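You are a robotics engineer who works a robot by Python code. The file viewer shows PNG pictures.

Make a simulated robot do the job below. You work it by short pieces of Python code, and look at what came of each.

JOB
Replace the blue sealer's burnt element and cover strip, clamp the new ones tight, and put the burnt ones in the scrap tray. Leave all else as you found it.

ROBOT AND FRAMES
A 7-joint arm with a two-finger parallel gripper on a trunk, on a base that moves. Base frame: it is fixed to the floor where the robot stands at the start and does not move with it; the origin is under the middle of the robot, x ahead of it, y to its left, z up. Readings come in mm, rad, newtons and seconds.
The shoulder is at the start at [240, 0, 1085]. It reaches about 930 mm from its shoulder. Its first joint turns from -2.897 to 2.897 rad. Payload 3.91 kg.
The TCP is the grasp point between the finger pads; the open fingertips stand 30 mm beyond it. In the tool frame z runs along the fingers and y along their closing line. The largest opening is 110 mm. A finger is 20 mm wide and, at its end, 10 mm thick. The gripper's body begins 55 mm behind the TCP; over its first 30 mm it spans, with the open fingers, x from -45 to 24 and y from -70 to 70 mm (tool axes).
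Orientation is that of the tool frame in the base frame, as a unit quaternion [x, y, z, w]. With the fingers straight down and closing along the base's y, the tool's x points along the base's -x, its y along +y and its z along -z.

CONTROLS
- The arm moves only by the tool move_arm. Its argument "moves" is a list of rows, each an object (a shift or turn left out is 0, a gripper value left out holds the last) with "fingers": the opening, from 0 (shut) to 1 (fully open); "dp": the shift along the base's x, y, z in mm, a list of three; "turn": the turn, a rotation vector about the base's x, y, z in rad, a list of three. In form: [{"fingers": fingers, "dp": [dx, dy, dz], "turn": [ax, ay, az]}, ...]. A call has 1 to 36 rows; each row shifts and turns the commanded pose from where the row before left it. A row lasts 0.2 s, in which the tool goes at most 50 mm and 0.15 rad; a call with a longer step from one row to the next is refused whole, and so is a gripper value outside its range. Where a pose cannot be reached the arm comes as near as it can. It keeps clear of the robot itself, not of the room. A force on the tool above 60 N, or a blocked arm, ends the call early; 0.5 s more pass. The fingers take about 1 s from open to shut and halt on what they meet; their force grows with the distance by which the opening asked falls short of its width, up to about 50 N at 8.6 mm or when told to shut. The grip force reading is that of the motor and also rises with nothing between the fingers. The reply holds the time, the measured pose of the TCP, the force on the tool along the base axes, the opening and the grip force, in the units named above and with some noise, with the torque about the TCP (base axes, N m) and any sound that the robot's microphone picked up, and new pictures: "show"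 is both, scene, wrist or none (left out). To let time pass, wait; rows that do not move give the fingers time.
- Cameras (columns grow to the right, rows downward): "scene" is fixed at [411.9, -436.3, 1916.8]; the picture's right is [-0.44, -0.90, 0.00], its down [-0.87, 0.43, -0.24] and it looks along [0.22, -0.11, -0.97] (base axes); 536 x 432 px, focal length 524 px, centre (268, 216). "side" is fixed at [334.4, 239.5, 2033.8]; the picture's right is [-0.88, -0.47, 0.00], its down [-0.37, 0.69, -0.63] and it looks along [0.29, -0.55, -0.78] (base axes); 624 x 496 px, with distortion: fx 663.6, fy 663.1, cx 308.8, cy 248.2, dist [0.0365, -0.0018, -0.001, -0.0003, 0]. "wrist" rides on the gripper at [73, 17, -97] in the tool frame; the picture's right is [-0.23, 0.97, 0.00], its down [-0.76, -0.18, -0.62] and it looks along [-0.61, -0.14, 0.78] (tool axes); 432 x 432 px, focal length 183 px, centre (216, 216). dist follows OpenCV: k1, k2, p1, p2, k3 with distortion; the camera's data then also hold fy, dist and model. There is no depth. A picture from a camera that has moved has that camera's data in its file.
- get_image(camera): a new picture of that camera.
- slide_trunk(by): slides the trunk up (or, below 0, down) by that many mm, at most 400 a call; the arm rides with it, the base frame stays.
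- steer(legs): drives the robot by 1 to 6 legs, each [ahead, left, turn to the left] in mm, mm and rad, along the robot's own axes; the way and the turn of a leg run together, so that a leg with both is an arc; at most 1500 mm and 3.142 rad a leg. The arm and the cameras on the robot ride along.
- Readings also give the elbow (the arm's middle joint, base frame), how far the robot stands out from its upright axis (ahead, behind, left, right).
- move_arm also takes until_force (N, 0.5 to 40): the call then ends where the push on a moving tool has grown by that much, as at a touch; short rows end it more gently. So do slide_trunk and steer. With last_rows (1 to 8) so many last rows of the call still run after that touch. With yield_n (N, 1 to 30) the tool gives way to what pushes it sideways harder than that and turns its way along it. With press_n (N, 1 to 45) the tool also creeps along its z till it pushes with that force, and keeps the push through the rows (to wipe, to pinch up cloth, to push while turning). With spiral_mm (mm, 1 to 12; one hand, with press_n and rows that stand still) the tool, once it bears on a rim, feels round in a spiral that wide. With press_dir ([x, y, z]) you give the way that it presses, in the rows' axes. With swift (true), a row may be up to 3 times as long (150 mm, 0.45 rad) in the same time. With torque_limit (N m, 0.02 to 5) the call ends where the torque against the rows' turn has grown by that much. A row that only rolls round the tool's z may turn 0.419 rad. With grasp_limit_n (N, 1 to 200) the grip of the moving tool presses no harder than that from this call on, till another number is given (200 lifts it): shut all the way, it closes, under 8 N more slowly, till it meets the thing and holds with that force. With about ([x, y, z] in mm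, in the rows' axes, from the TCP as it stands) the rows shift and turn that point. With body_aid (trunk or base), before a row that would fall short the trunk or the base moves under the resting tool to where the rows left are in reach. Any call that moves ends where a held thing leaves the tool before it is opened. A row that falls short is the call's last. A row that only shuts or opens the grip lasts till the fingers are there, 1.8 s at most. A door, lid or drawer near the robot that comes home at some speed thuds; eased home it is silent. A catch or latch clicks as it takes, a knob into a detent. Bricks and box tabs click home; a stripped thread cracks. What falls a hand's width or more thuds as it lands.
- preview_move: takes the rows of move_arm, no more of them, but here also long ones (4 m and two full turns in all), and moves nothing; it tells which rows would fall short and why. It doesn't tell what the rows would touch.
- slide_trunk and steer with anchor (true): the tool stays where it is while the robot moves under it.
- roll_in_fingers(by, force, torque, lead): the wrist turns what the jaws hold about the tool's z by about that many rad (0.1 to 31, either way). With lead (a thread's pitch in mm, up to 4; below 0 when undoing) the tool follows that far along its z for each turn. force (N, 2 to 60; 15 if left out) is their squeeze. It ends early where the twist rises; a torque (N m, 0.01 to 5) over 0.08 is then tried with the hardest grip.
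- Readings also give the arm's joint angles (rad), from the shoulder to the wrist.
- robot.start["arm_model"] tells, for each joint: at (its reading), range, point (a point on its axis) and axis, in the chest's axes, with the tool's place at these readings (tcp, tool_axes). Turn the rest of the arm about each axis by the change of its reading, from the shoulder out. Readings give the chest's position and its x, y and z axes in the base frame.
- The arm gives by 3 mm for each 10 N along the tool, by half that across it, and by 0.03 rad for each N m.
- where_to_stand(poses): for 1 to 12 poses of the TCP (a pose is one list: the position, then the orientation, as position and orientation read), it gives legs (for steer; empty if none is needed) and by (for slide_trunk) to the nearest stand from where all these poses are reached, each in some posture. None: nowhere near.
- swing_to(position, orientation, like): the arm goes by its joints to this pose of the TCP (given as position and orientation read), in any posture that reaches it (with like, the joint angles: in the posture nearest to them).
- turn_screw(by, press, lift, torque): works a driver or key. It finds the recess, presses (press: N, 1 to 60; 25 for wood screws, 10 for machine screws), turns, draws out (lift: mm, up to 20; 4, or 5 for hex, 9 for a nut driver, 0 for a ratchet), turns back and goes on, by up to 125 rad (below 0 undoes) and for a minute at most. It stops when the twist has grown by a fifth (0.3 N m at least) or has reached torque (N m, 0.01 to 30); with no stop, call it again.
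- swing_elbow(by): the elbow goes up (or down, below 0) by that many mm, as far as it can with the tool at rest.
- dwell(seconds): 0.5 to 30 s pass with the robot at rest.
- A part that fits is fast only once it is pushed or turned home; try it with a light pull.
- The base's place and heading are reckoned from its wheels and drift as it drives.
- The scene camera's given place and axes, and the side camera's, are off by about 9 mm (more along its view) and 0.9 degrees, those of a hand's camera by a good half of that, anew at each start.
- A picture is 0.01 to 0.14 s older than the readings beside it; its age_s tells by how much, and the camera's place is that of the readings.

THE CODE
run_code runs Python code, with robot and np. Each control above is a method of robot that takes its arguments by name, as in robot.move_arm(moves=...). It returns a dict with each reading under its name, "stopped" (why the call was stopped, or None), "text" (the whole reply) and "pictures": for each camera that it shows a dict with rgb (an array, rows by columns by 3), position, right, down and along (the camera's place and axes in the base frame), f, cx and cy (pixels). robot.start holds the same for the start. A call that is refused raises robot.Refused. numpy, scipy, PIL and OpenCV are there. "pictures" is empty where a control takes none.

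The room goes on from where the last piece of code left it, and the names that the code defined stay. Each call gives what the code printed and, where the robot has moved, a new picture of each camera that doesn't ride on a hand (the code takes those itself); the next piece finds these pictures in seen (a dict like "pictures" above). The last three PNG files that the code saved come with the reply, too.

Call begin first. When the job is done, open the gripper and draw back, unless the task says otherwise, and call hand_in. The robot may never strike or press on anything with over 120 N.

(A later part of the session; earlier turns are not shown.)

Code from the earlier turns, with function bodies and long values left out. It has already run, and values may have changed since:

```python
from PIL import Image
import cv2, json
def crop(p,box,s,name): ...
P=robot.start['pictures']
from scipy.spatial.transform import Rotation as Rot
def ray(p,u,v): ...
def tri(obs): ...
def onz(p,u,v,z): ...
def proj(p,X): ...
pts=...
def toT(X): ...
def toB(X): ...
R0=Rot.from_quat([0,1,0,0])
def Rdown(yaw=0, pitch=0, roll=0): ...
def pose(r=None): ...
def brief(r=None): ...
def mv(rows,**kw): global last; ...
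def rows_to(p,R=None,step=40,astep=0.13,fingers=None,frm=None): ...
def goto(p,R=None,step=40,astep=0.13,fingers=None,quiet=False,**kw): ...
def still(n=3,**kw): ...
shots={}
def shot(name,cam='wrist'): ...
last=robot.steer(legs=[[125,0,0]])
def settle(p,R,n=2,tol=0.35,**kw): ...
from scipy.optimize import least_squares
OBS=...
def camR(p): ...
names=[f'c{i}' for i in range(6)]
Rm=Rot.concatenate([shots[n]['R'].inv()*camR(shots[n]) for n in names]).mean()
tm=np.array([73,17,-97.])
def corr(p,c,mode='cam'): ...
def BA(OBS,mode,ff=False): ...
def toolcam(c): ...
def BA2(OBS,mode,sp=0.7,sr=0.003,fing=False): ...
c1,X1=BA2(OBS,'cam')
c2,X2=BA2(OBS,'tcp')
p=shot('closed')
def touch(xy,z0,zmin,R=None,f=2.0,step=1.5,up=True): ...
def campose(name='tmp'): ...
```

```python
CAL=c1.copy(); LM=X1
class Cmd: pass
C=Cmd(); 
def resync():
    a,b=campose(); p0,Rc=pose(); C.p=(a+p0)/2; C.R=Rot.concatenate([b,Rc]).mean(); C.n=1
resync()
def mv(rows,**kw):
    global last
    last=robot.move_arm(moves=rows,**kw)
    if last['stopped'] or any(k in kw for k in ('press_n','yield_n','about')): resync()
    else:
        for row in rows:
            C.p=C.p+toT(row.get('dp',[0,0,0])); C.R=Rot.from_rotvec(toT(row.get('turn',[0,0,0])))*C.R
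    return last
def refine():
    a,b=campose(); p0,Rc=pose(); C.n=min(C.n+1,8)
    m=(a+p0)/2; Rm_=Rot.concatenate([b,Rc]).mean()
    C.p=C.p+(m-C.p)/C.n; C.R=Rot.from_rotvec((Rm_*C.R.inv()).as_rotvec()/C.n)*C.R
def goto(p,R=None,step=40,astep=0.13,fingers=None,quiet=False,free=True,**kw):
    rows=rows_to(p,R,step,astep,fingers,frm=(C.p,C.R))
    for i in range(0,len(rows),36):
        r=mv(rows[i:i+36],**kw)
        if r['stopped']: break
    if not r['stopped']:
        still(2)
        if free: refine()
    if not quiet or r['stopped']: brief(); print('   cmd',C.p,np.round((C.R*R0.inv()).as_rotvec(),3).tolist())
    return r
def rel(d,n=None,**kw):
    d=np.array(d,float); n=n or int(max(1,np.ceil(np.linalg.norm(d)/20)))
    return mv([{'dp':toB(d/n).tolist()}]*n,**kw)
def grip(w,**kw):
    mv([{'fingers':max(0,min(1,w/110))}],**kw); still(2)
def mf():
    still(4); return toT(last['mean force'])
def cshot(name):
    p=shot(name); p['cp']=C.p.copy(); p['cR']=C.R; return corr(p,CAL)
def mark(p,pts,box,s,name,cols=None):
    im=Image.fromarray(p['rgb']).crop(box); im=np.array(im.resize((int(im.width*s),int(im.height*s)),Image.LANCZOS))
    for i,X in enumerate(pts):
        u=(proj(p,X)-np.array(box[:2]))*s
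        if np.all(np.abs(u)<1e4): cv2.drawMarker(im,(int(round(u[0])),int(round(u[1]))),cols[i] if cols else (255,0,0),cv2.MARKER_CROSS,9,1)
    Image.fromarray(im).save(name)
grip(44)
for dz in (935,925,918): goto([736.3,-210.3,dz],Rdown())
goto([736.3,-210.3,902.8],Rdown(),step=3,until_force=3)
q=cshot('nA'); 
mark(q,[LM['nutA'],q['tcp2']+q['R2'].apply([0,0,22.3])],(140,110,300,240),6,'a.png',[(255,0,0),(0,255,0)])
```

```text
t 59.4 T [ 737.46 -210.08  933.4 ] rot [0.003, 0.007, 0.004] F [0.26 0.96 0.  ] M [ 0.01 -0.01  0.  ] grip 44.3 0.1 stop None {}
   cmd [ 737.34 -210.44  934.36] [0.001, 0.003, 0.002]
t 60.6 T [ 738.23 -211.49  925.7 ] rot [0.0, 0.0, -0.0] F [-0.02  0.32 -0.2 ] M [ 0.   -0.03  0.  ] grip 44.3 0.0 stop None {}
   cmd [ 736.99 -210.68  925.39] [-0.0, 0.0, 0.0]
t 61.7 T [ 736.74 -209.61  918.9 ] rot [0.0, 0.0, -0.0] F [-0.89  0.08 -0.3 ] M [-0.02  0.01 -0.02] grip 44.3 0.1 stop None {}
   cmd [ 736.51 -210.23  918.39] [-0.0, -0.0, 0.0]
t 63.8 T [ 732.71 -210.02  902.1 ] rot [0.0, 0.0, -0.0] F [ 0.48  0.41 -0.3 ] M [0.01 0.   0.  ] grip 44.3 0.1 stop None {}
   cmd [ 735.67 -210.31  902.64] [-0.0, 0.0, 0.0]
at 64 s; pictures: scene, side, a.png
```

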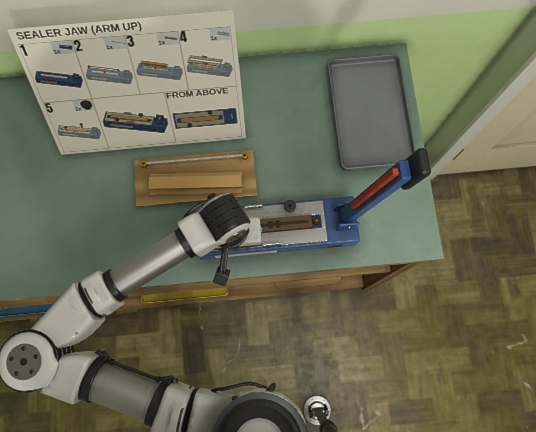

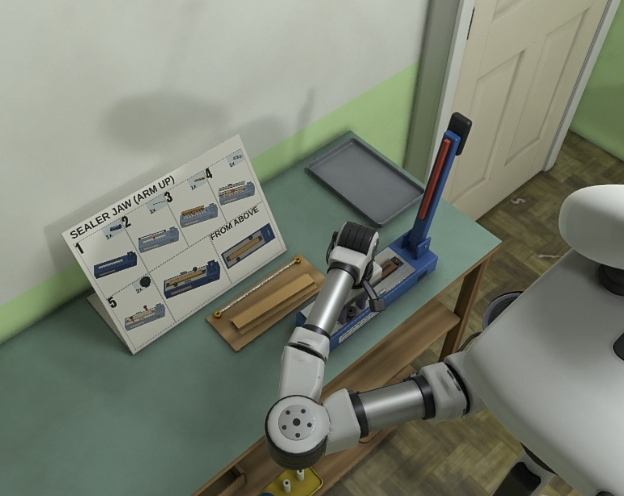

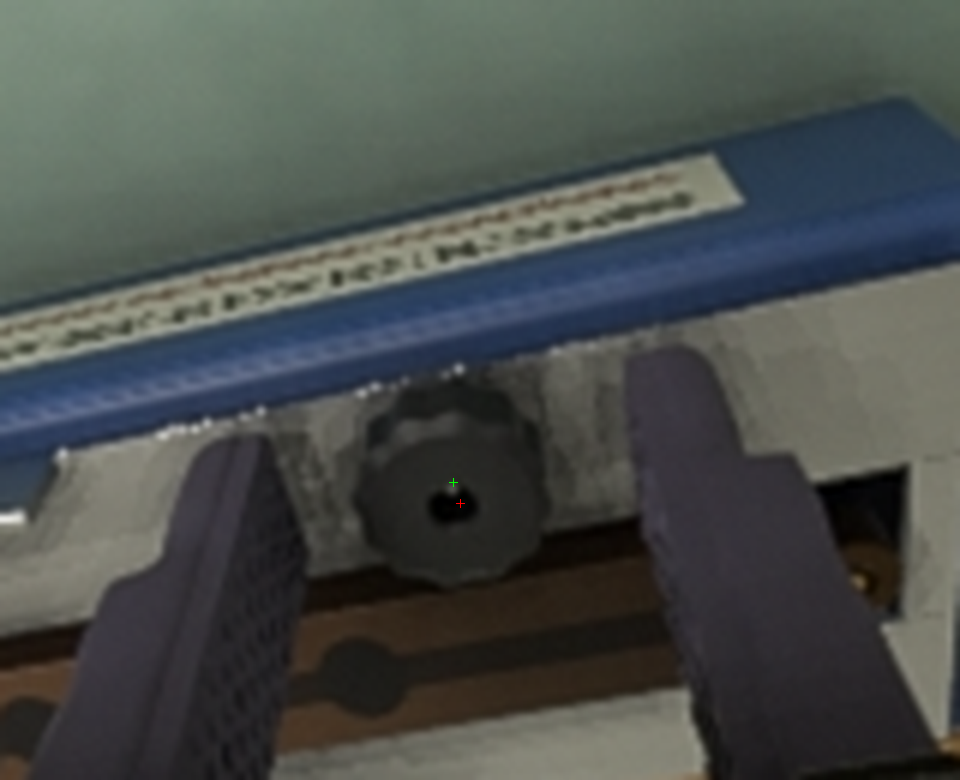

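```python
def darkc(p,u,v,r=4):
    g=p['rgb'].astype(float).mean(2); 
    for it in range(3):
        x0,y0=int(u-r-1),int(v-r-1); W=g[y0:y0+2*r+4,x0:x0+2*r+4]
        yy,xx=np.mgrid[y0:y0+2*r+4,x0:x0+2*r+4]+0.5
        m=((xx-u)**2+(yy-v)**2)<=(r+1)**2
        hi=np.percentile(W[m],70); lo=W[m].min()
        w=np.clip((hi*0.8+lo*0.2)-W,0,None)*m; u,v=(w*xx).sum()/w.sum(),(w*yy).sum()/w.sum()
    return u,v
TC=toolcam(CAL)
def intool(u,v,zt): return onz(TC,u,v,zt)
uv=(140+452/6,110+506/6)
def rep():
    global uv
    p=shot('tmp'); uv=darkc(p,*uv); q=corr(p,CAL)
    print('cmd',C.p,'read',p['tcp'],'cam',q['tcp2'],'nut in tool',intool(*uv,22.3)[:2],last['joint angles'],toT(last['chest position']))
rep()
for d in ([1,0,0],[1,0,0],[1,0,0],[1,0,0],[0,-1,0],[0,-1,0],[-1,0,0],[0,1,0]):
    rel(d); still(3); rep()
```

```text
cmd [ 735.67 -210.31  902.64] read [ 732.71 -210.02  902.1 ] cam [ 733.6  -210.7   901.89] nut in tool [-3.62 -0.9 ] [-1.262, 1.564, 1.492, 2.389, 1.518, 1.628, 2.032] [ 306.17 -241.23 1083.1 ]
cmd [ 736.67 -210.31  902.64] read [ 735.1  -209.83  902.  ] cam [ 735.56 -210.87  903.52] nut in tool [-1.36 -0.7 ] [-1.26, 1.566, 1.491, 2.384, 1.517, 1.628, 2.033] [ 306.17 -241.23 1083.1 ]
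cmd [ 737.67 -210.31  902.64] read [ 735.97 -210.67  902.6 ] cam [ 737.28 -210.83  903.28] nut in tool [-0.26 -0.61] [-1.257, 1.566, 1.491, 2.381, 1.517, 1.628, 2.033] [ 306.17 -241.23 1083.1 ]
cmd [ 738.67 -210.31  902.64] read [ 737.49 -210.71  902.9 ] cam [ 737.35 -211.25  903.1 ] nut in tool [ 0.69 -0.47] [-1.255, 1.567, 1.491, 2.379, 1.517, 1.628, 2.035] [ 306.17 -241.23 1083.1 ]
cmd [ 739.67 -210.31  902.64] read [ 737.49 -210.71  902.9 ] cam [ 737.34 -211.26  903.09] nut in tool [ 0.64 -0.43] [-1.255, 1.566, 1.491, 2.379, 1.517, 1.628, 2.035] [ 306.17 -241.23 1083.1 ]
cmd [ 739.67 -211.31  902.64] read [ 737.61 -210.45  901.3 ] cam [ 738.71 -210.73  903.18] nut in tool [ 1.67 -0.44] [-1.253, 1.567, 1.491, 2.375, 1.517, 1.628, 2.037] [ 306.17 -241.23 1083.1 ]
cmd [ 739.67 -212.31  902.64] read [ 737.71 -212.35  901.8 ] cam [ 739.01 -213.21  903.17] nut in tool [1.67 0.6 ] [-1.251, 1.567, 1.491, 2.375, 1.517, 1.628, 2.033] [ 306.17 -241.23 1083.1 ]
cmd [ 738.67 -212.31  902.64] read [ 737.   -212.19  903.  ] cam [ 737.52 -213.33  903.65] nut in tool [0.48 0.48] [-1.253, 1.567, 1.491, 2.379, 1.517, 1.628, 2.032] [ 306.17 -241.23 1083.1 ]
cmd [ 738.67 -211.31  902.64] read [ 737.9  -210.66  902.4 ] cam [ 738.82 -210.04  903.12] nut in tool [ 0.09 -0.64] [-1.255, 1.566, 1.494, 2.379, 1.518, 1.627, 2.035] [ 306.17 -241.23 1083.1 ]
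at 73 s; pictures: scene, side
```

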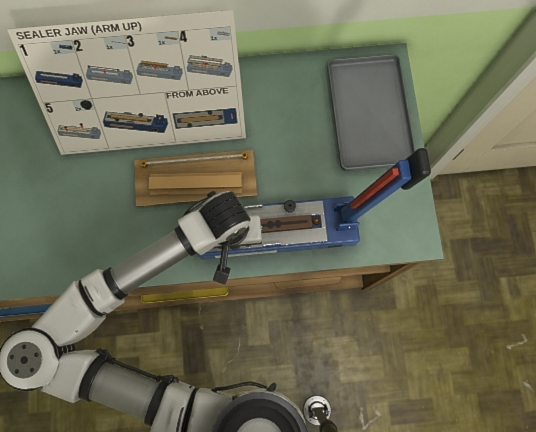

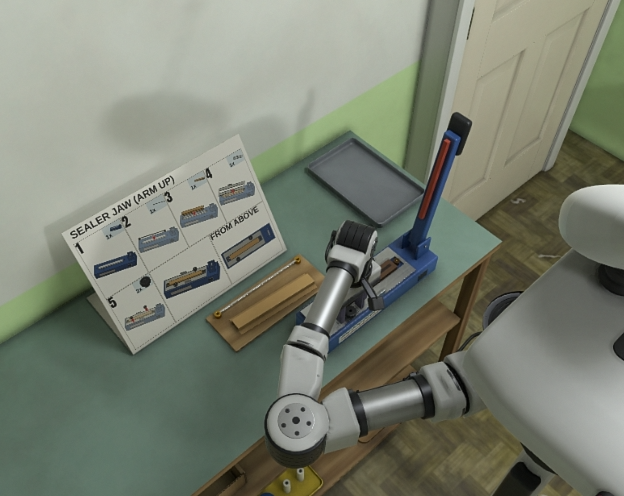

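```python
LOG=[]
_shot=shot
def shot(name,cam='wrist'):
    p=_shot(name,cam); p['q']=np.array(last['joint angles']); p['trunk']=last['trunk travel left (down, up)'][0]
    if cam=='wrist':
        q=corr(p,np.zeros(6)); LOG.append(dict(q=p['q'],trunk=p['trunk'],p1=p['tcp'],R1=p['R'],p2=q['tcp2'],R2=q['R2'],f=np.linalg.norm(last['contact_force'])))
    return p
def roll(**kw):
    global last
    last=robot.roll_in_fingers(**kw); print(last['text']); resync(); return last
roll(by=-3.2,force=25,torque=1.0,lead=-1.0); brief()
q=cshot('nA2'); mark(q,[],(140,110,300,240),6,'a.png')
```

```text
time: 83.7
position: [605.4, -465.7, 902.9]
orientation: [0.988, -0.156, -0.001, 0.0]
contact_force: [0.8, -0.1, 0.1]
mean force: [0.15, -0.35, -0.18]
ft_torque: [-0.01, -0.02, -0.01]
grip_width: 38.9
grasp_force: 0.1
joint angles: [-1.265, 1.714, 1.55, 2.388, 1.456, 1.482, -1.161]
elbow: [536.4, -110.7, 1134.0]
trunk travel left (down, up): [-598.0, 84.0]
robot x, y, heading: [64.3, -287.1, -0.355]
stands out: [670.0, 340.0, 397.0, 340.0]
chest position: [196.2, -336.8, 1083.1]
chest axes: [[0.937, -0.3493, 0.0], [0.3493, 0.937, 0.0], [0.0, 0.0, 1.0]]
fingers rolled: -3.194
strokes: 2
t 83.7 T [ 734.11 -210.86  902.9 ] rot [-0.003, -0.001, -3.079] F [0.78 0.2  0.1 ] M [-0.   -0.02 -0.01] grip 38.9 0.1 stop None {}
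at 84 s; pictures: scene, side, a.png
```

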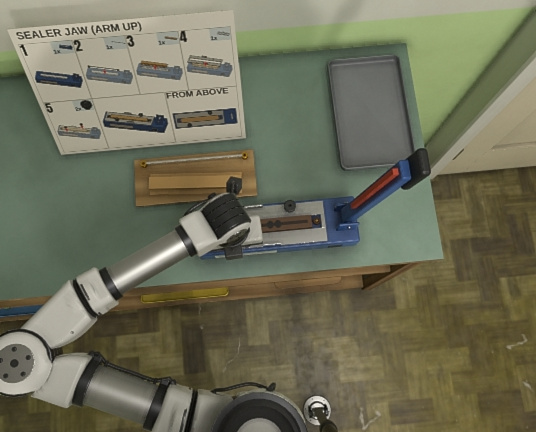

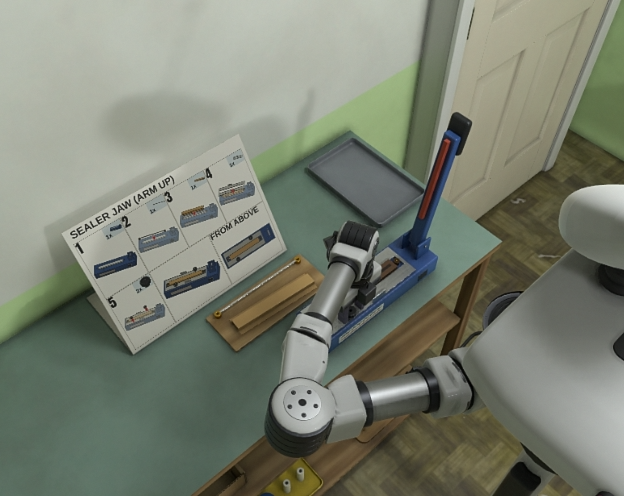

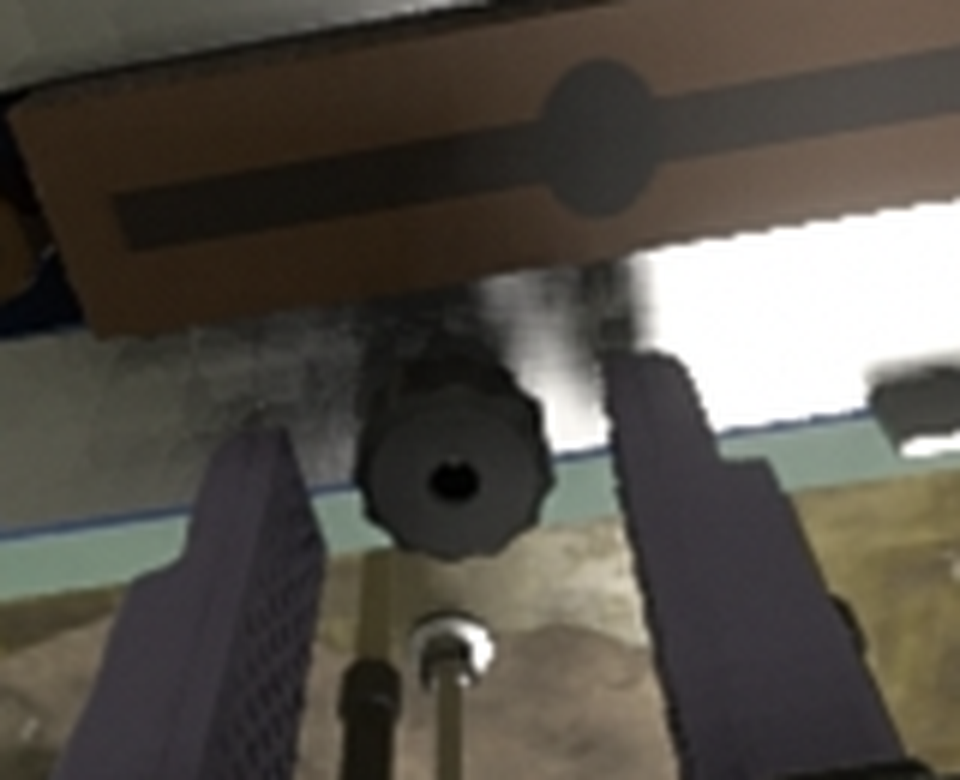

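```python
uv=(140+454/6,110+481/6); rep()
roll(by=-25,force=20,torque=1.0,lead=-1.0); brief()
q=cshot('nA3'); mark(q,[],(140,110,300,240),6,'a.png'); rep()
```

```text
cmd [ 734.23 -211.65  902.78] read [ 734.11 -210.86  902.9 ] cam [ 734.34 -212.43  902.66] nut in tool [-0.12  0.17] [-1.265, 1.714, 1.55, 2.388, 1.456, 1.482, -1.161] [ 306.17 -241.23 1083.1 ]
time: 150.0
position: [605.5, -466.9, 905.2]
orientation: [-0.225, 0.974, 0.007, -0.001]
contact_force: [1.0, -0.3, 0.4]
mean force: [-0.15, 0.03, 0.0]
ft_torque: [-0.02, 0.02, 0.04]
grip_width: 39.3
grasp_force: 0.0
joint angles: [-1.234, 1.457, 1.45, 2.377, 1.56, 1.751, 1.194]
elbow: [543.8, -120.2, 1051.7]
trunk travel left (down, up): [-597.0, 86.0]
robot x, y, heading: [64.3, -287.1, -0.355]
stands out: [629.0, 340.0, 395.0, 340.0]
chest position: [195.6, -336.2, 1087.7]
chest axes: [[0.937, -0.3493, 0.0], [0.3493, 0.937, 0.0], [0.0, 0.0, 1.0]]
fingers rolled: -13.352
strokes: 5
t 150.0 T [ 734.65 -211.94  905.2 ] rot [0.014, 0.005, 0.83] F [1.04 0.09 0.4 ] M [-0.03  0.01  0.04] grip 39.3 0.0 stop None {}
cmd [ 735.74 -211.74  905.77] read [ 734.65 -211.94  905.2 ] cam [ 736.83 -211.53  906.34] nut in tool [-0.88  0.44] [-1.234, 1.457, 1.45, 2.377, 1.56, 1.751, 1.194] [ 305.39 -240.89 1087.7 ]
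at 150 s; pictures: scene, side, a.png
```

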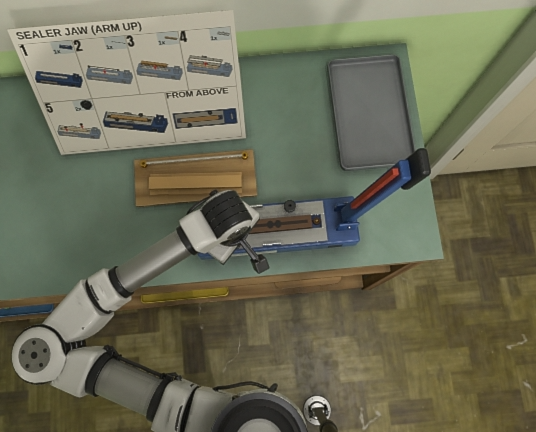

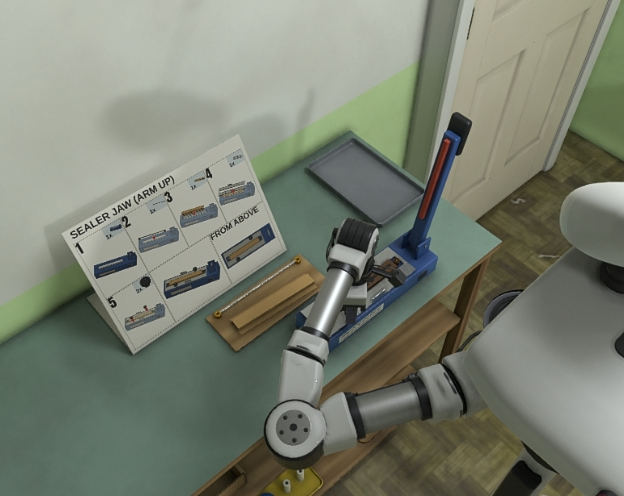

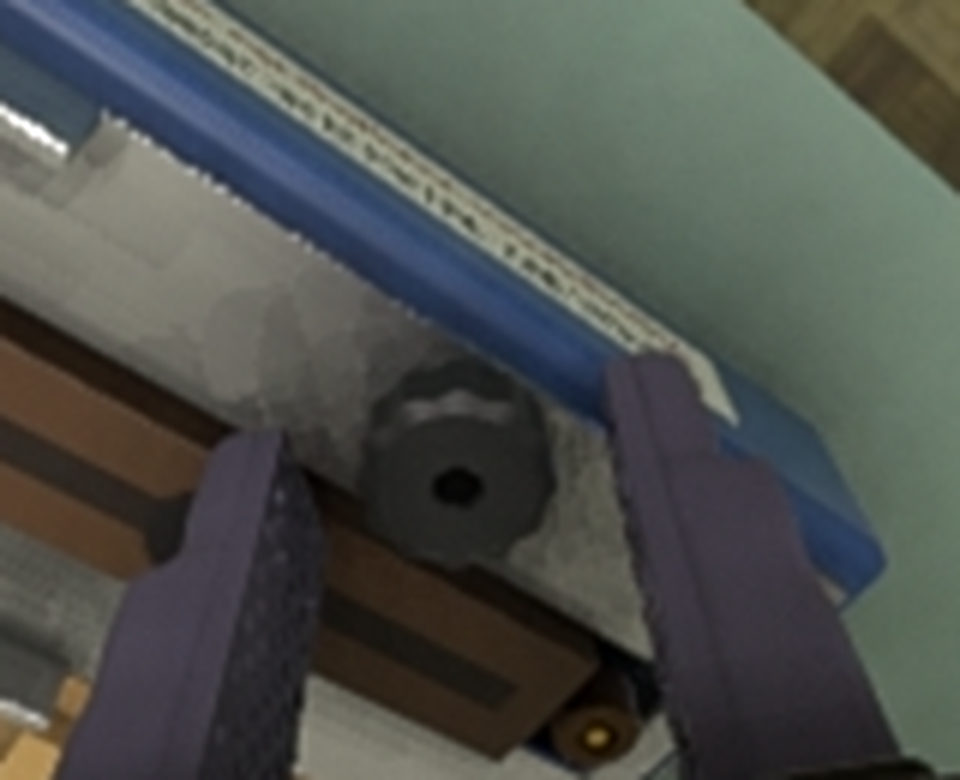

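```python
def yaw_of(R=None):
    x=(R or C.R).apply([-1,0,0]); return np.arctan2(x[1],x[0])
goto(C.p,Rdown(yaw_of())); rep()
roll(by=-25,force=20,torque=1.0,lead=-1.0); brief()
q=cshot('nA4'); mark(q,[],(140,110,300,240),6,'a.png'); rep()
```

```text
t 151.1 T [ 734.44 -211.7   905.2 ] rot [0.0, 0.0, 0.83] F [ 0.43  0.28 -0.1 ] M [-0.02  0.02  0.01] grip 39.3 0.0 stop None {}
   cmd [ 735.55 -211.83  905.4 ] [0.001, 0.0, 0.83]
cmd [ 735.55 -211.83  905.4 ] read [ 734.44 -211.7   905.2 ] cam [ 736.29 -212.16  904.84] nut in tool [-0.77  0.37] [-1.246, 1.477, 1.464, 2.382, 1.557, 1.716, 1.199] [ 305.94 -242.82 1089.5 ]
time: 185.7
position: [606.8, -467.1, 912.0]
orientation: [0.836, 0.549, -0.002, 0.004]
contact_force: [0.7, 0.1, 0.4]
ft_torque: [-0.01, 0.0, 0.01]
grip_width: 25.0
grasp_force: 18.3
joint angles: [-1.272, 1.82, 1.578, 2.384, 1.401, 1.377, -2.615]
elbow: [527.2, -115.0, 1178.9]
trunk travel left (down, up): [-604.0, 78.0]
robot x, y, heading: [64.3, -287.1, -0.355]
stands out: [627.0, 340.0, 395.0, 340.0]
chest position: [195.4, -338.2, 1089.5]
chest axes: [[0.937, -0.3493, 0.0], [0.3493, 0.937, 0.0], [0.0, 0.0, 1.0]]
fingers rolled: -10.123
strokes: 4
stopped: it has come off its thread and is still held
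t 185.7 T [ 735.93 -211.65  912.  ] rot [-0.003, -0.01, -1.603] F [0.61 0.35 0.4 ] M [-0.01 -0.    0.01] grip 25.0 18.3 stop it has come off its thread and is still held {}
cmd [ 736.24 -211.48  911.94] read [ 735.93 -211.65  912.  ] cam [ 736.55 -211.31  911.89] nut in tool [0.14 0.25] [-1.272, 1.82, 1.578, 2.384, 1.401, 1.377, -2.615] [ 305.94 -242.82 1089.5 ]
at 186 s; pictures: scene, side, a.png
```

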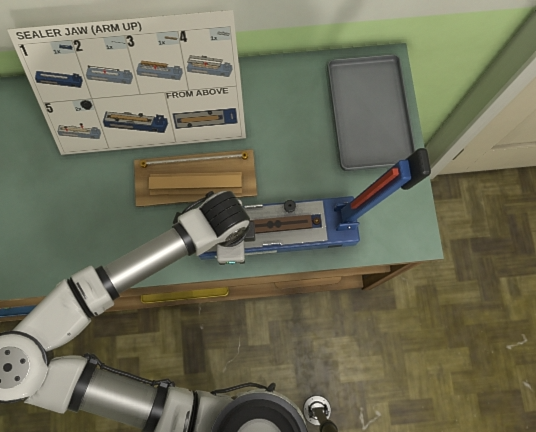

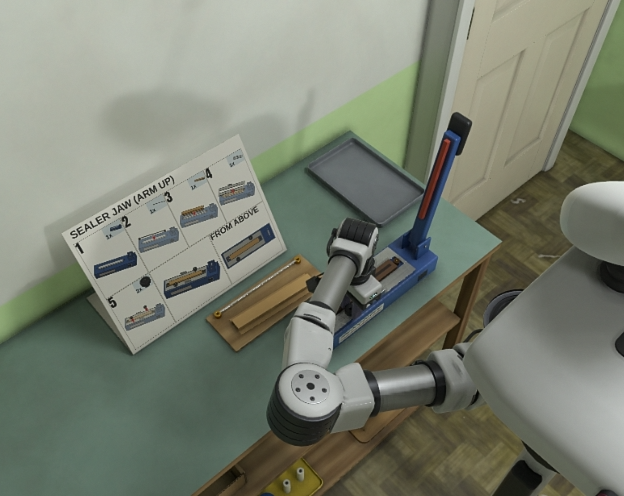

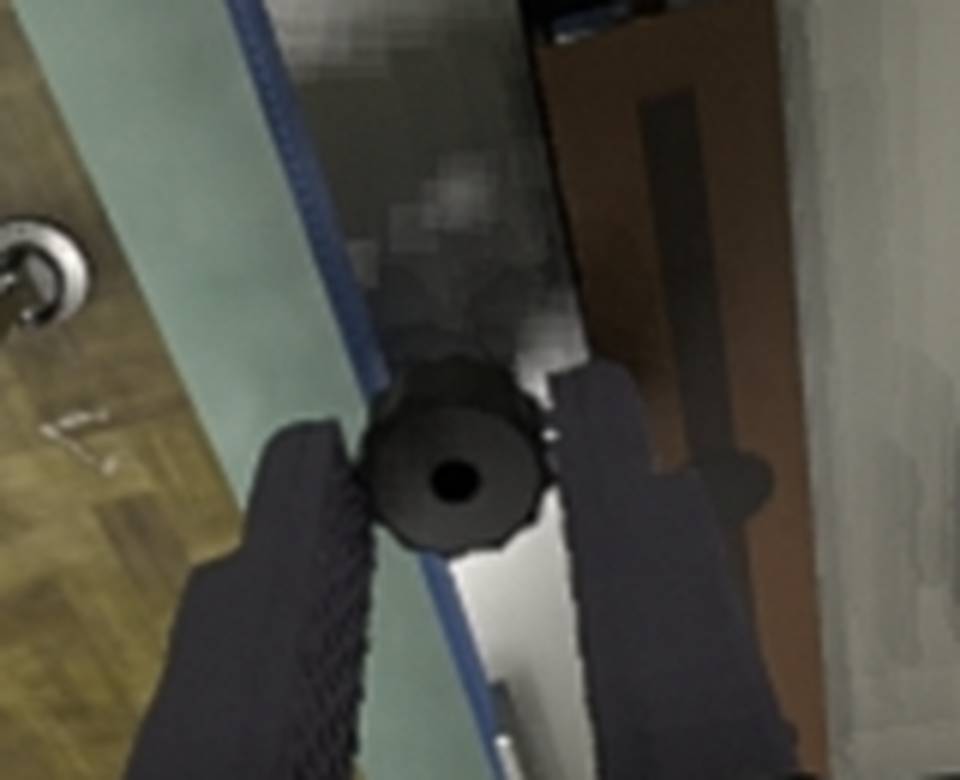

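```python
def uyaw():
    y=yaw_of(); est=2.03-last['joint angles'][6]
    return y+2*np.pi*round((est-y)/(2*np.pi))
def spin(y,astep=0.3):
    d=y-uyaw(); n=int(np.ceil(abs(d)/astep))
    if n==0: return
    ax=C.R.apply([0,0,-1])
    for i in range(0,n,36):
        r=mv([{'turn':toB(ax*d/n).tolist()}]*min(36,n-i))
        if r['stopped']: brief(); return
    still(2)
goto(C.p,Rdown(yaw_of()),quiet=True)
r=rel([0,0,16],8,until_force=6); brief()
rel([0,0,25]); still(2); brief()
q=cshot('nA5'); mark(q,[],(120,60,320,240),5,'a.png')
goto([750,-150,960],Rdown(yaw_of())); spin(0); goto([790,-65,900],Rdown(0)); print(last['joint angles'],toT(last['elbow']))
q=cshot('nA6'); mark(q,[],(0,0,432,290),3,'b.png')
```

```text
t 188.8 T [ 734.23 -210.6   927.5 ] rot [0.007, -0.003, -1.603] F [-0.32 -0.56 -0.4 ] M [-0.05 -0.02 -0.02] grip 24.7 47.7 stop None {}
t 190.1 T [ 733.87 -210.53  952.9 ] rot [-0.001, 0.004, -1.603] F [-0.43 -0.82 -0.2 ] M [-0.01 -0.    0.02] grip 24.7 47.5 stop None {}
t 191.5 T [ 750.94 -149.17  961.7 ] rot [-0.001, 0.004, -1.603] F [ 0.15  0.17 -0.4 ] M [0.01 0.02 0.  ] grip 24.7 47.6 stop None {}
   cmd [ 750.35 -149.66  960.84] [-0.0, 0.002, -1.604]
t 197.4 T [790.12 -67.05 899.4 ] rot [0.0, 0.0, -0.0] F [ 0.39  0.37 -0.4 ] M [-0.03 -0.02 -0.03] grip 24.7 47.7 stop None {}
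   cmd [790.1  -65.53 900.05] [-0.0, 0.0, -0.0]
[-1.449, 1.559, 1.522, 2.093, 1.557, 1.62, 2.515] [ 477.73  116.14 1085.9 ]
at 197 s; pictures: scene, side, a.png, b.png
```

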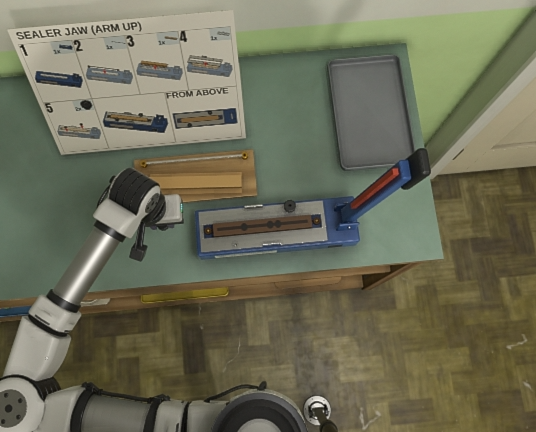

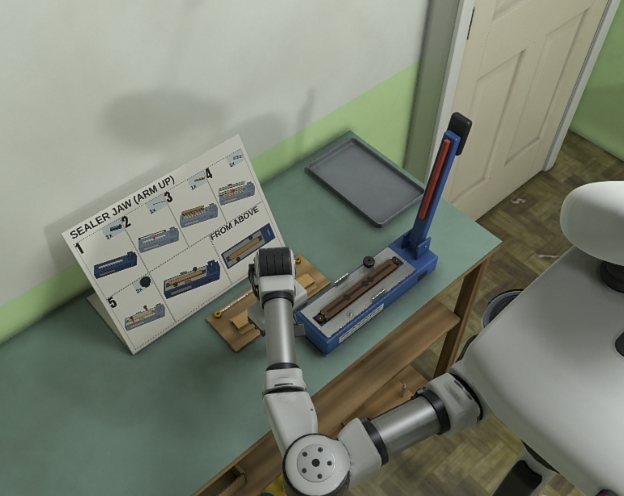

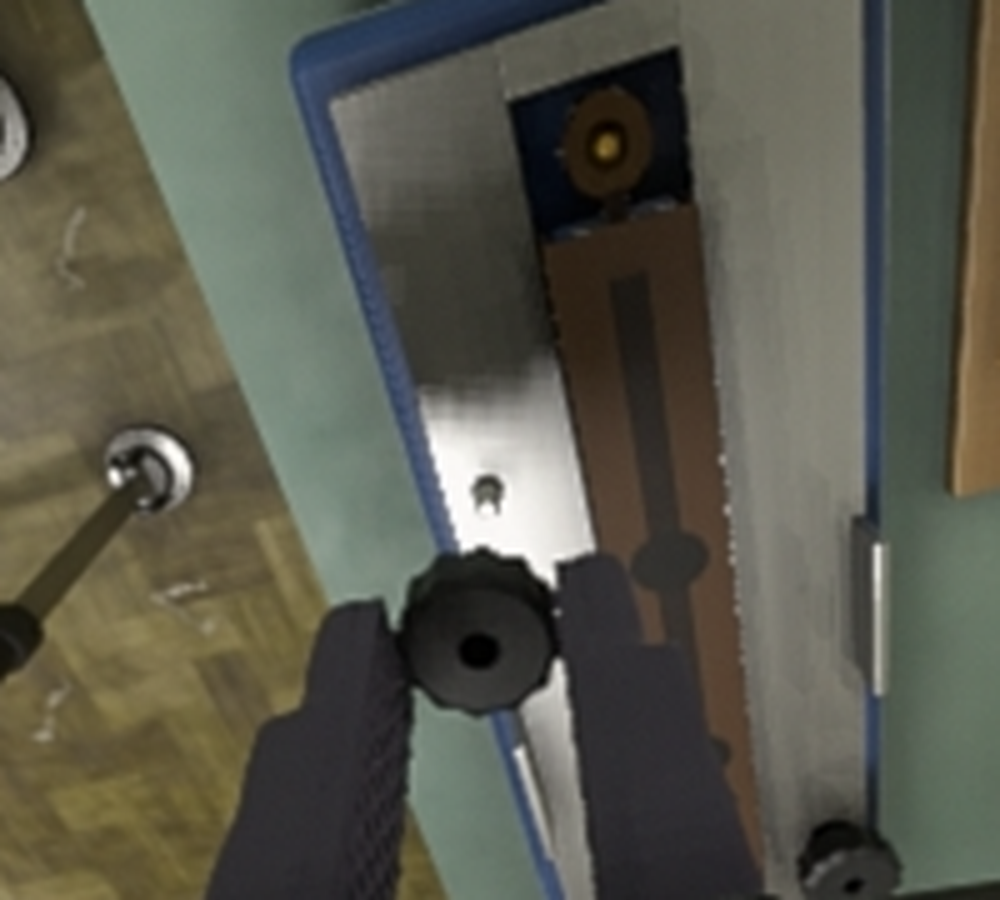

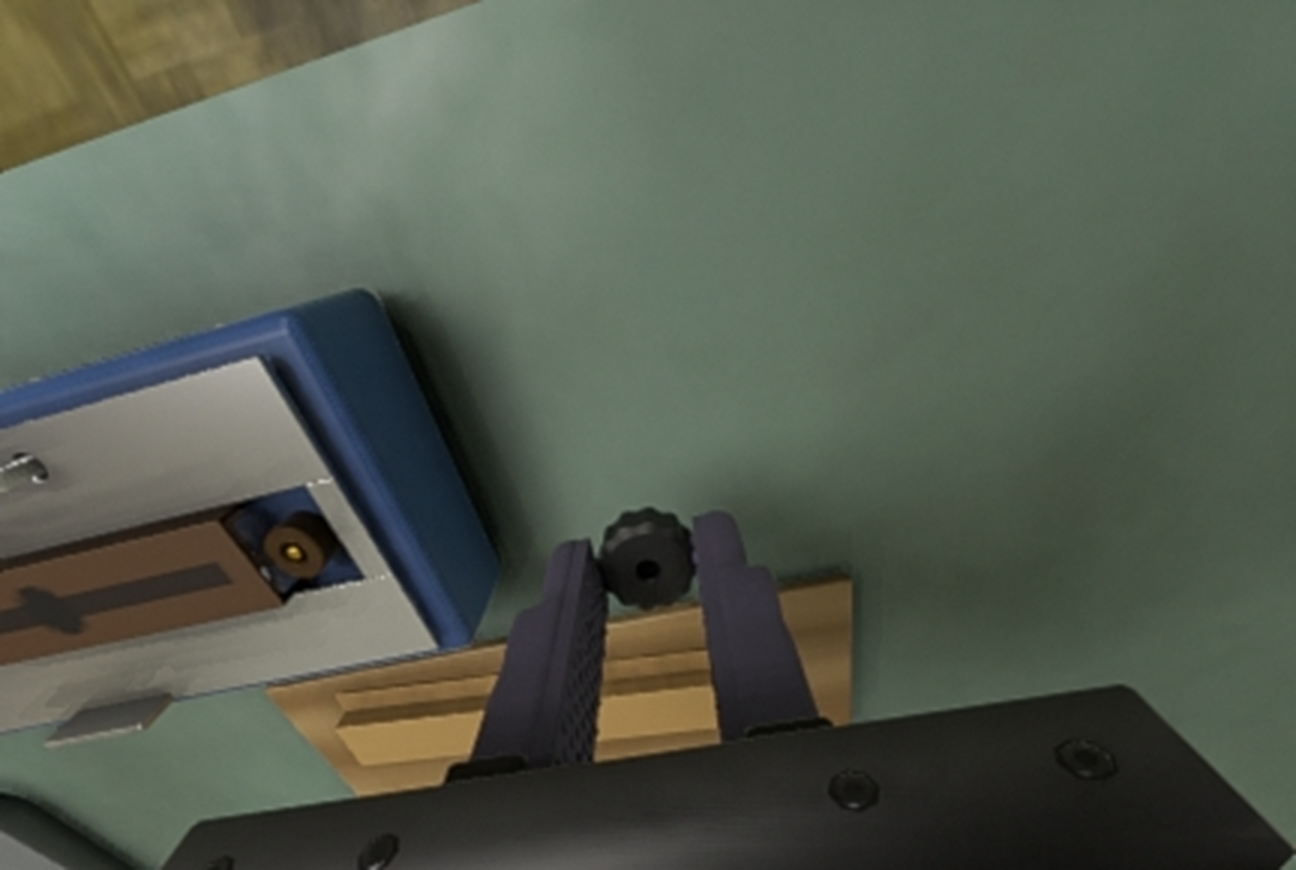

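```python
goto([795,-60,860],Rdown(0))
r=rel([0,0,-30],30,until_force=2); brief(); print(mf(),C.p)
```

```text
t 198.7 T [794.47 -60.92 860.5 ] rot [0.0, 0.0, -0.0] F [-0.37 -0.69 -0.6 ] M [ 0.   -0.03  0.03] grip 24.7 47.9 stop None {}
   cmd [794.89 -60.16 860.13] [-0.0, -0.0, 0.0]
t 202.9 T [794.91 -58.49 843.2 ] rot [0.0, 0.0, -0.0] F [-0.04 -0.45  0.6 ] M [ 0.01 -0.02  0.02] grip 24.7 47.7 stop stopped in row 18: the force on the tool changed by as much as was asked; the commanded pose now lies on the row's line, as far along as the tool got {}
[-0.09 -0.43  0.16] [794.56 -57.99 843.18]
at 204 s; pictures: scene, side
```

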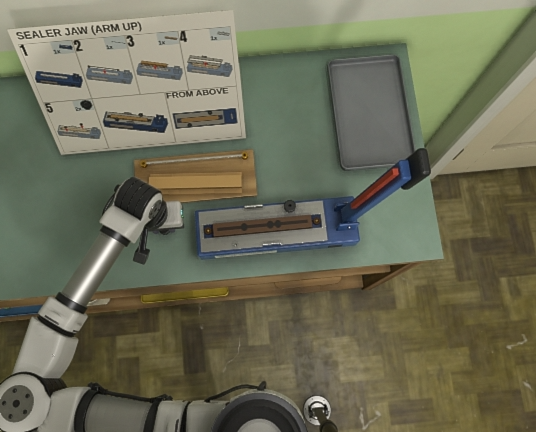

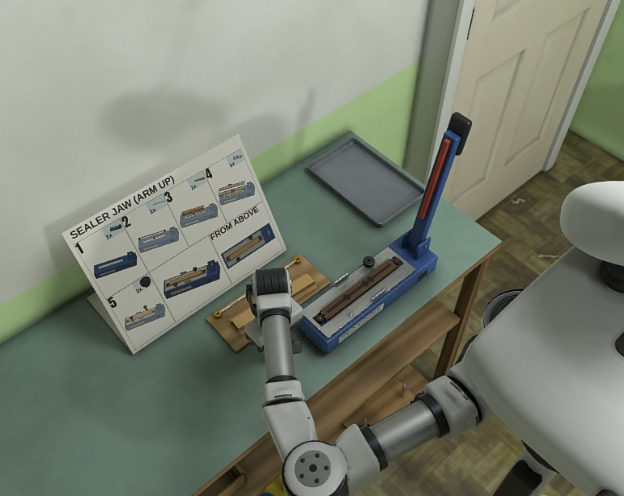

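```python
rel([0,0,-0.5]); grip(44); NUTA_PARK=C.p.copy(); q=cshot('nA7'); mark(q,[],(140,110,300,240),4,'a.png')
goto([795,-60,960],Rdown(0),step=15)
goto([790,-270,990],Rdown(-0.7)); qa=cshot('arm1'); mark(qa,[],(0,0,432,432),2.5,'b.png')
goto([830,-280,1040],Rdown(-0.7)); qb=cshot('arm2'); mark(qb,[],(0,0,432,432),2.5,'c.png')
```

```text
t 208.0 T [795.48 -60.74 959.9 ] rot [0.0, 0.0, -0.0] F [ 0.27 -0.97  0.3 ] M [-0.06  0.01  0.03] grip 43.3 0.0 stop None {}
   cmd [795.2  -60.27 960.15] [-0.001, -0.0, 0.0]
t 210.2 T [ 786.38 -270.    992.9 ] rot [0.0, -0.002, -0.701] F [-0.67  0.06 -0.6 ] M [ 0.01 -0.02  0.01] grip 43.3 0.1 stop None {}
   cmd [ 788.86 -270.13  991.14] [-0.0, -0.001, -0.7]
t 211.5 T [ 829.03 -279.18 1042.8 ] rot [0.0, -0.002, -0.696] F [ 0.19  0.07 -0.5 ] M [ 0.01 -0.01  0.02] grip 43.3 0.1 stop None {}
   cmd [ 829.92 -279.64 1040.64] [0.0, -0.0, -0.699]
at 212 s; pictures: scene, side, a.png, b.png, c.png
```

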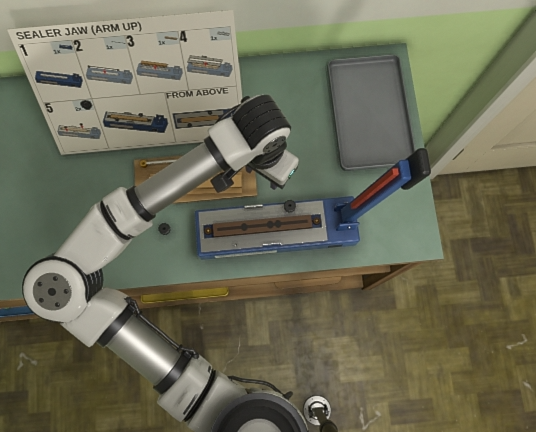

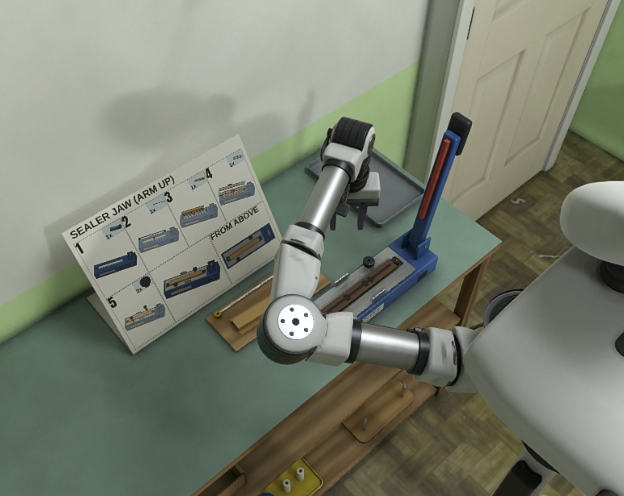

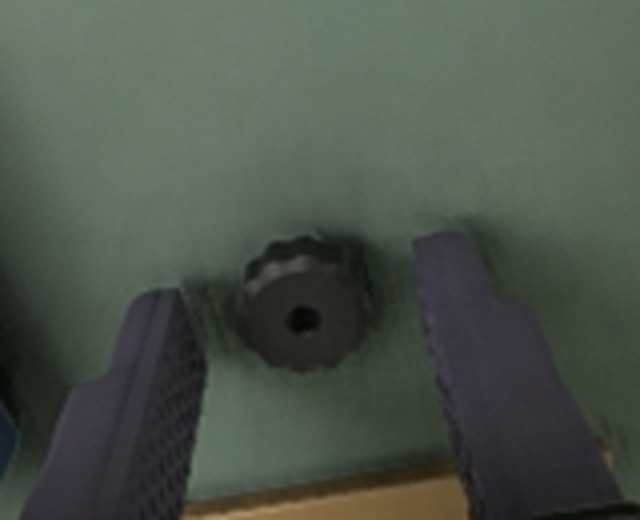

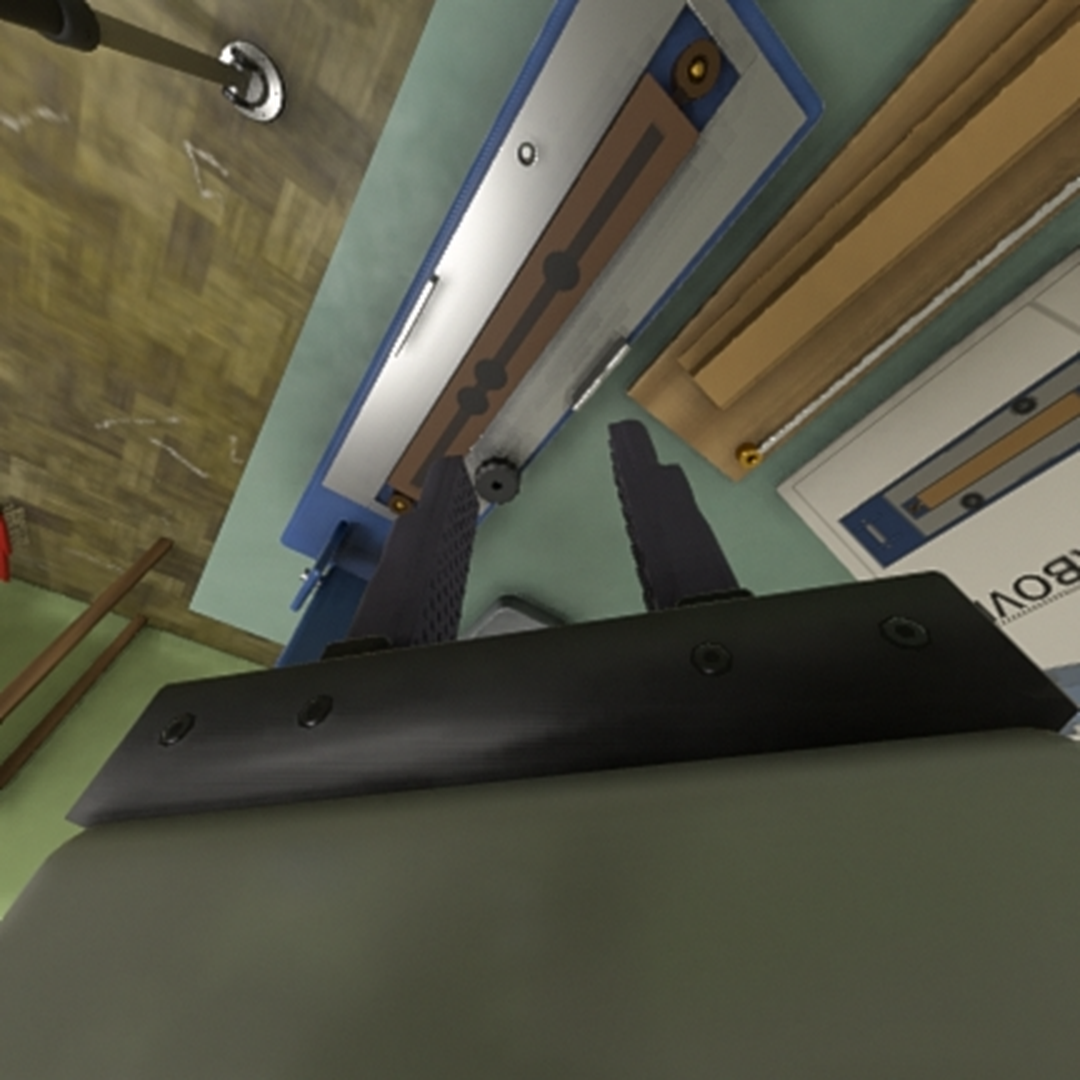

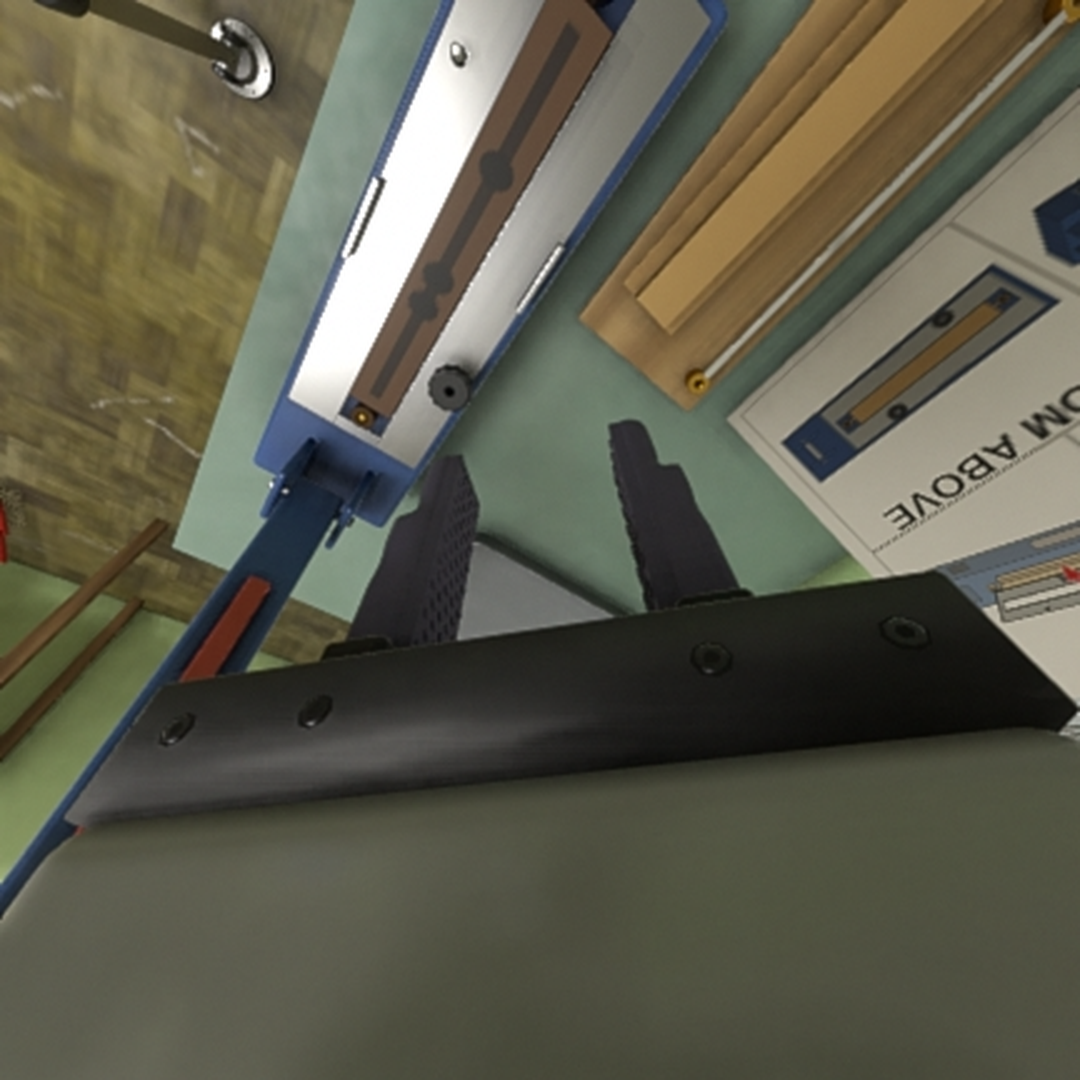

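```python
def onF(p,u,v,F):
    o,d=ray(p,u,v); return o+d*(F-o[0])/d[0]
print('pad bottom',onF(qb,259/2.5,579/2.5,770),'pad up',onF(qb,202/2.5,680/2.5,770),'arm root',onF(qb,325/2.5,490/2.5,770))
def camT(p):
    q=dict(p)
    for k in ('position','right','down','along'): q[k]=toT(p[k])
    return q
mp={'nutA':'nutA','nutB':'nutB','pinL':'pinL','pinR':'pinR','newR':'newR','plateFL':'plFL','plateBL':'plBL','plateFR':'plFR','plateBR':'plBR','boardFL':'bFL','boardFR':'bFR'}
FIX={}
def adj(p,x):
    q=camT(p); q['position']=q['position']+x[:3]; Re=Rot.from_rotvec(x[3:])
    for k in ('right','down','along'): q[k]=Re.apply(q[k])
    return q
for ci,(cn,off) in enumerate([('scene',(120,130)),('side',(190,200))]):
    def res(x):
        q=adj(P[cn],x)
        return np.r_[np.ravel([proj(q,LM[b])-(np.array(pts[a][ci])/4+off) for a,b in mp.items()])/0.4,x[:3]/12,x[3:]/0.02]
    s=least_squares(res,np.zeros(6),x_scale='jac'); FIX[cn]=s.x; print(cn,s.x[:3],s.x[3:]*1000,0.4*np.sqrt(np.mean(s.fun[:-6]**2)))
scT,sdT=adj(P['scene'],FIX['scene']),adj(P['side'],FIX['side'])
print('pad scene',onF(scT,120+936/4,130+310/4,770),onF(scT,120+1100/4,130+165/4,770))
print('pad side',onF(sdT,421,217,770),onF(sdT,446,140,770), 'top',onF(sdT,461,115,770))
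for k,uv_ in {'FL':(343,168),'BL':(329,59),'BR':(397,55),'FR':(415,163)}.items(): print(k,onz(scT,*uv_,818))
for k,uv_ in {'FL':(380,225),'BL':(305,168),'BR':(352,134),'FR':(428,190)}.items(): print(k,onz(sdT,*uv_,818))
print('corner',onz(scT,442,259,802),onz(sdT,501,242,802))
crop(seen['scene'],(190,80,320,210),6,'a.png');crop(seen['side'],(300,100,480,260),6,'b.png')
```

```text
pad bottom [ 770.   -442.89  963.8 ] pad up [ 770.   -511.58  987.69] arm root [ 770.   -472.84  838.41]
scene [ -7.66 -11.1    9.73] [  5.81   6.46 -12.33] 0.28289963977436056
side [ 7.77  2.37 11.23] [  8.2    9.17 -14.19] 0.5409900015264331
pad scene [ 770.   -447.52  954.51] [ 770.   -477.68 1165.25]
pad side [ 770.   -442.98  971.07] [ 770.   -473.22 1172.72] top [ 770.   -504.39 1216.46]
FL [ 895.2  -460.49  818.  ]
BL [1165.06 -461.43  818.  ]
BR [1160.28 -621.48  818.  ]
FR [ 891.84 -621.55  818.  ]
FL [ 894.68 -462.66  818.  ]
BL [1159.92 -453.48  818.  ]
BR [1173.33 -634.21  818.  ]
FR [ 896.6 -635.1  818. ]
corner [ 675.  -650.4  802. ] [ 674.92 -652.47  802.  ]
at 212 s; pictures: a.png, b.png
```

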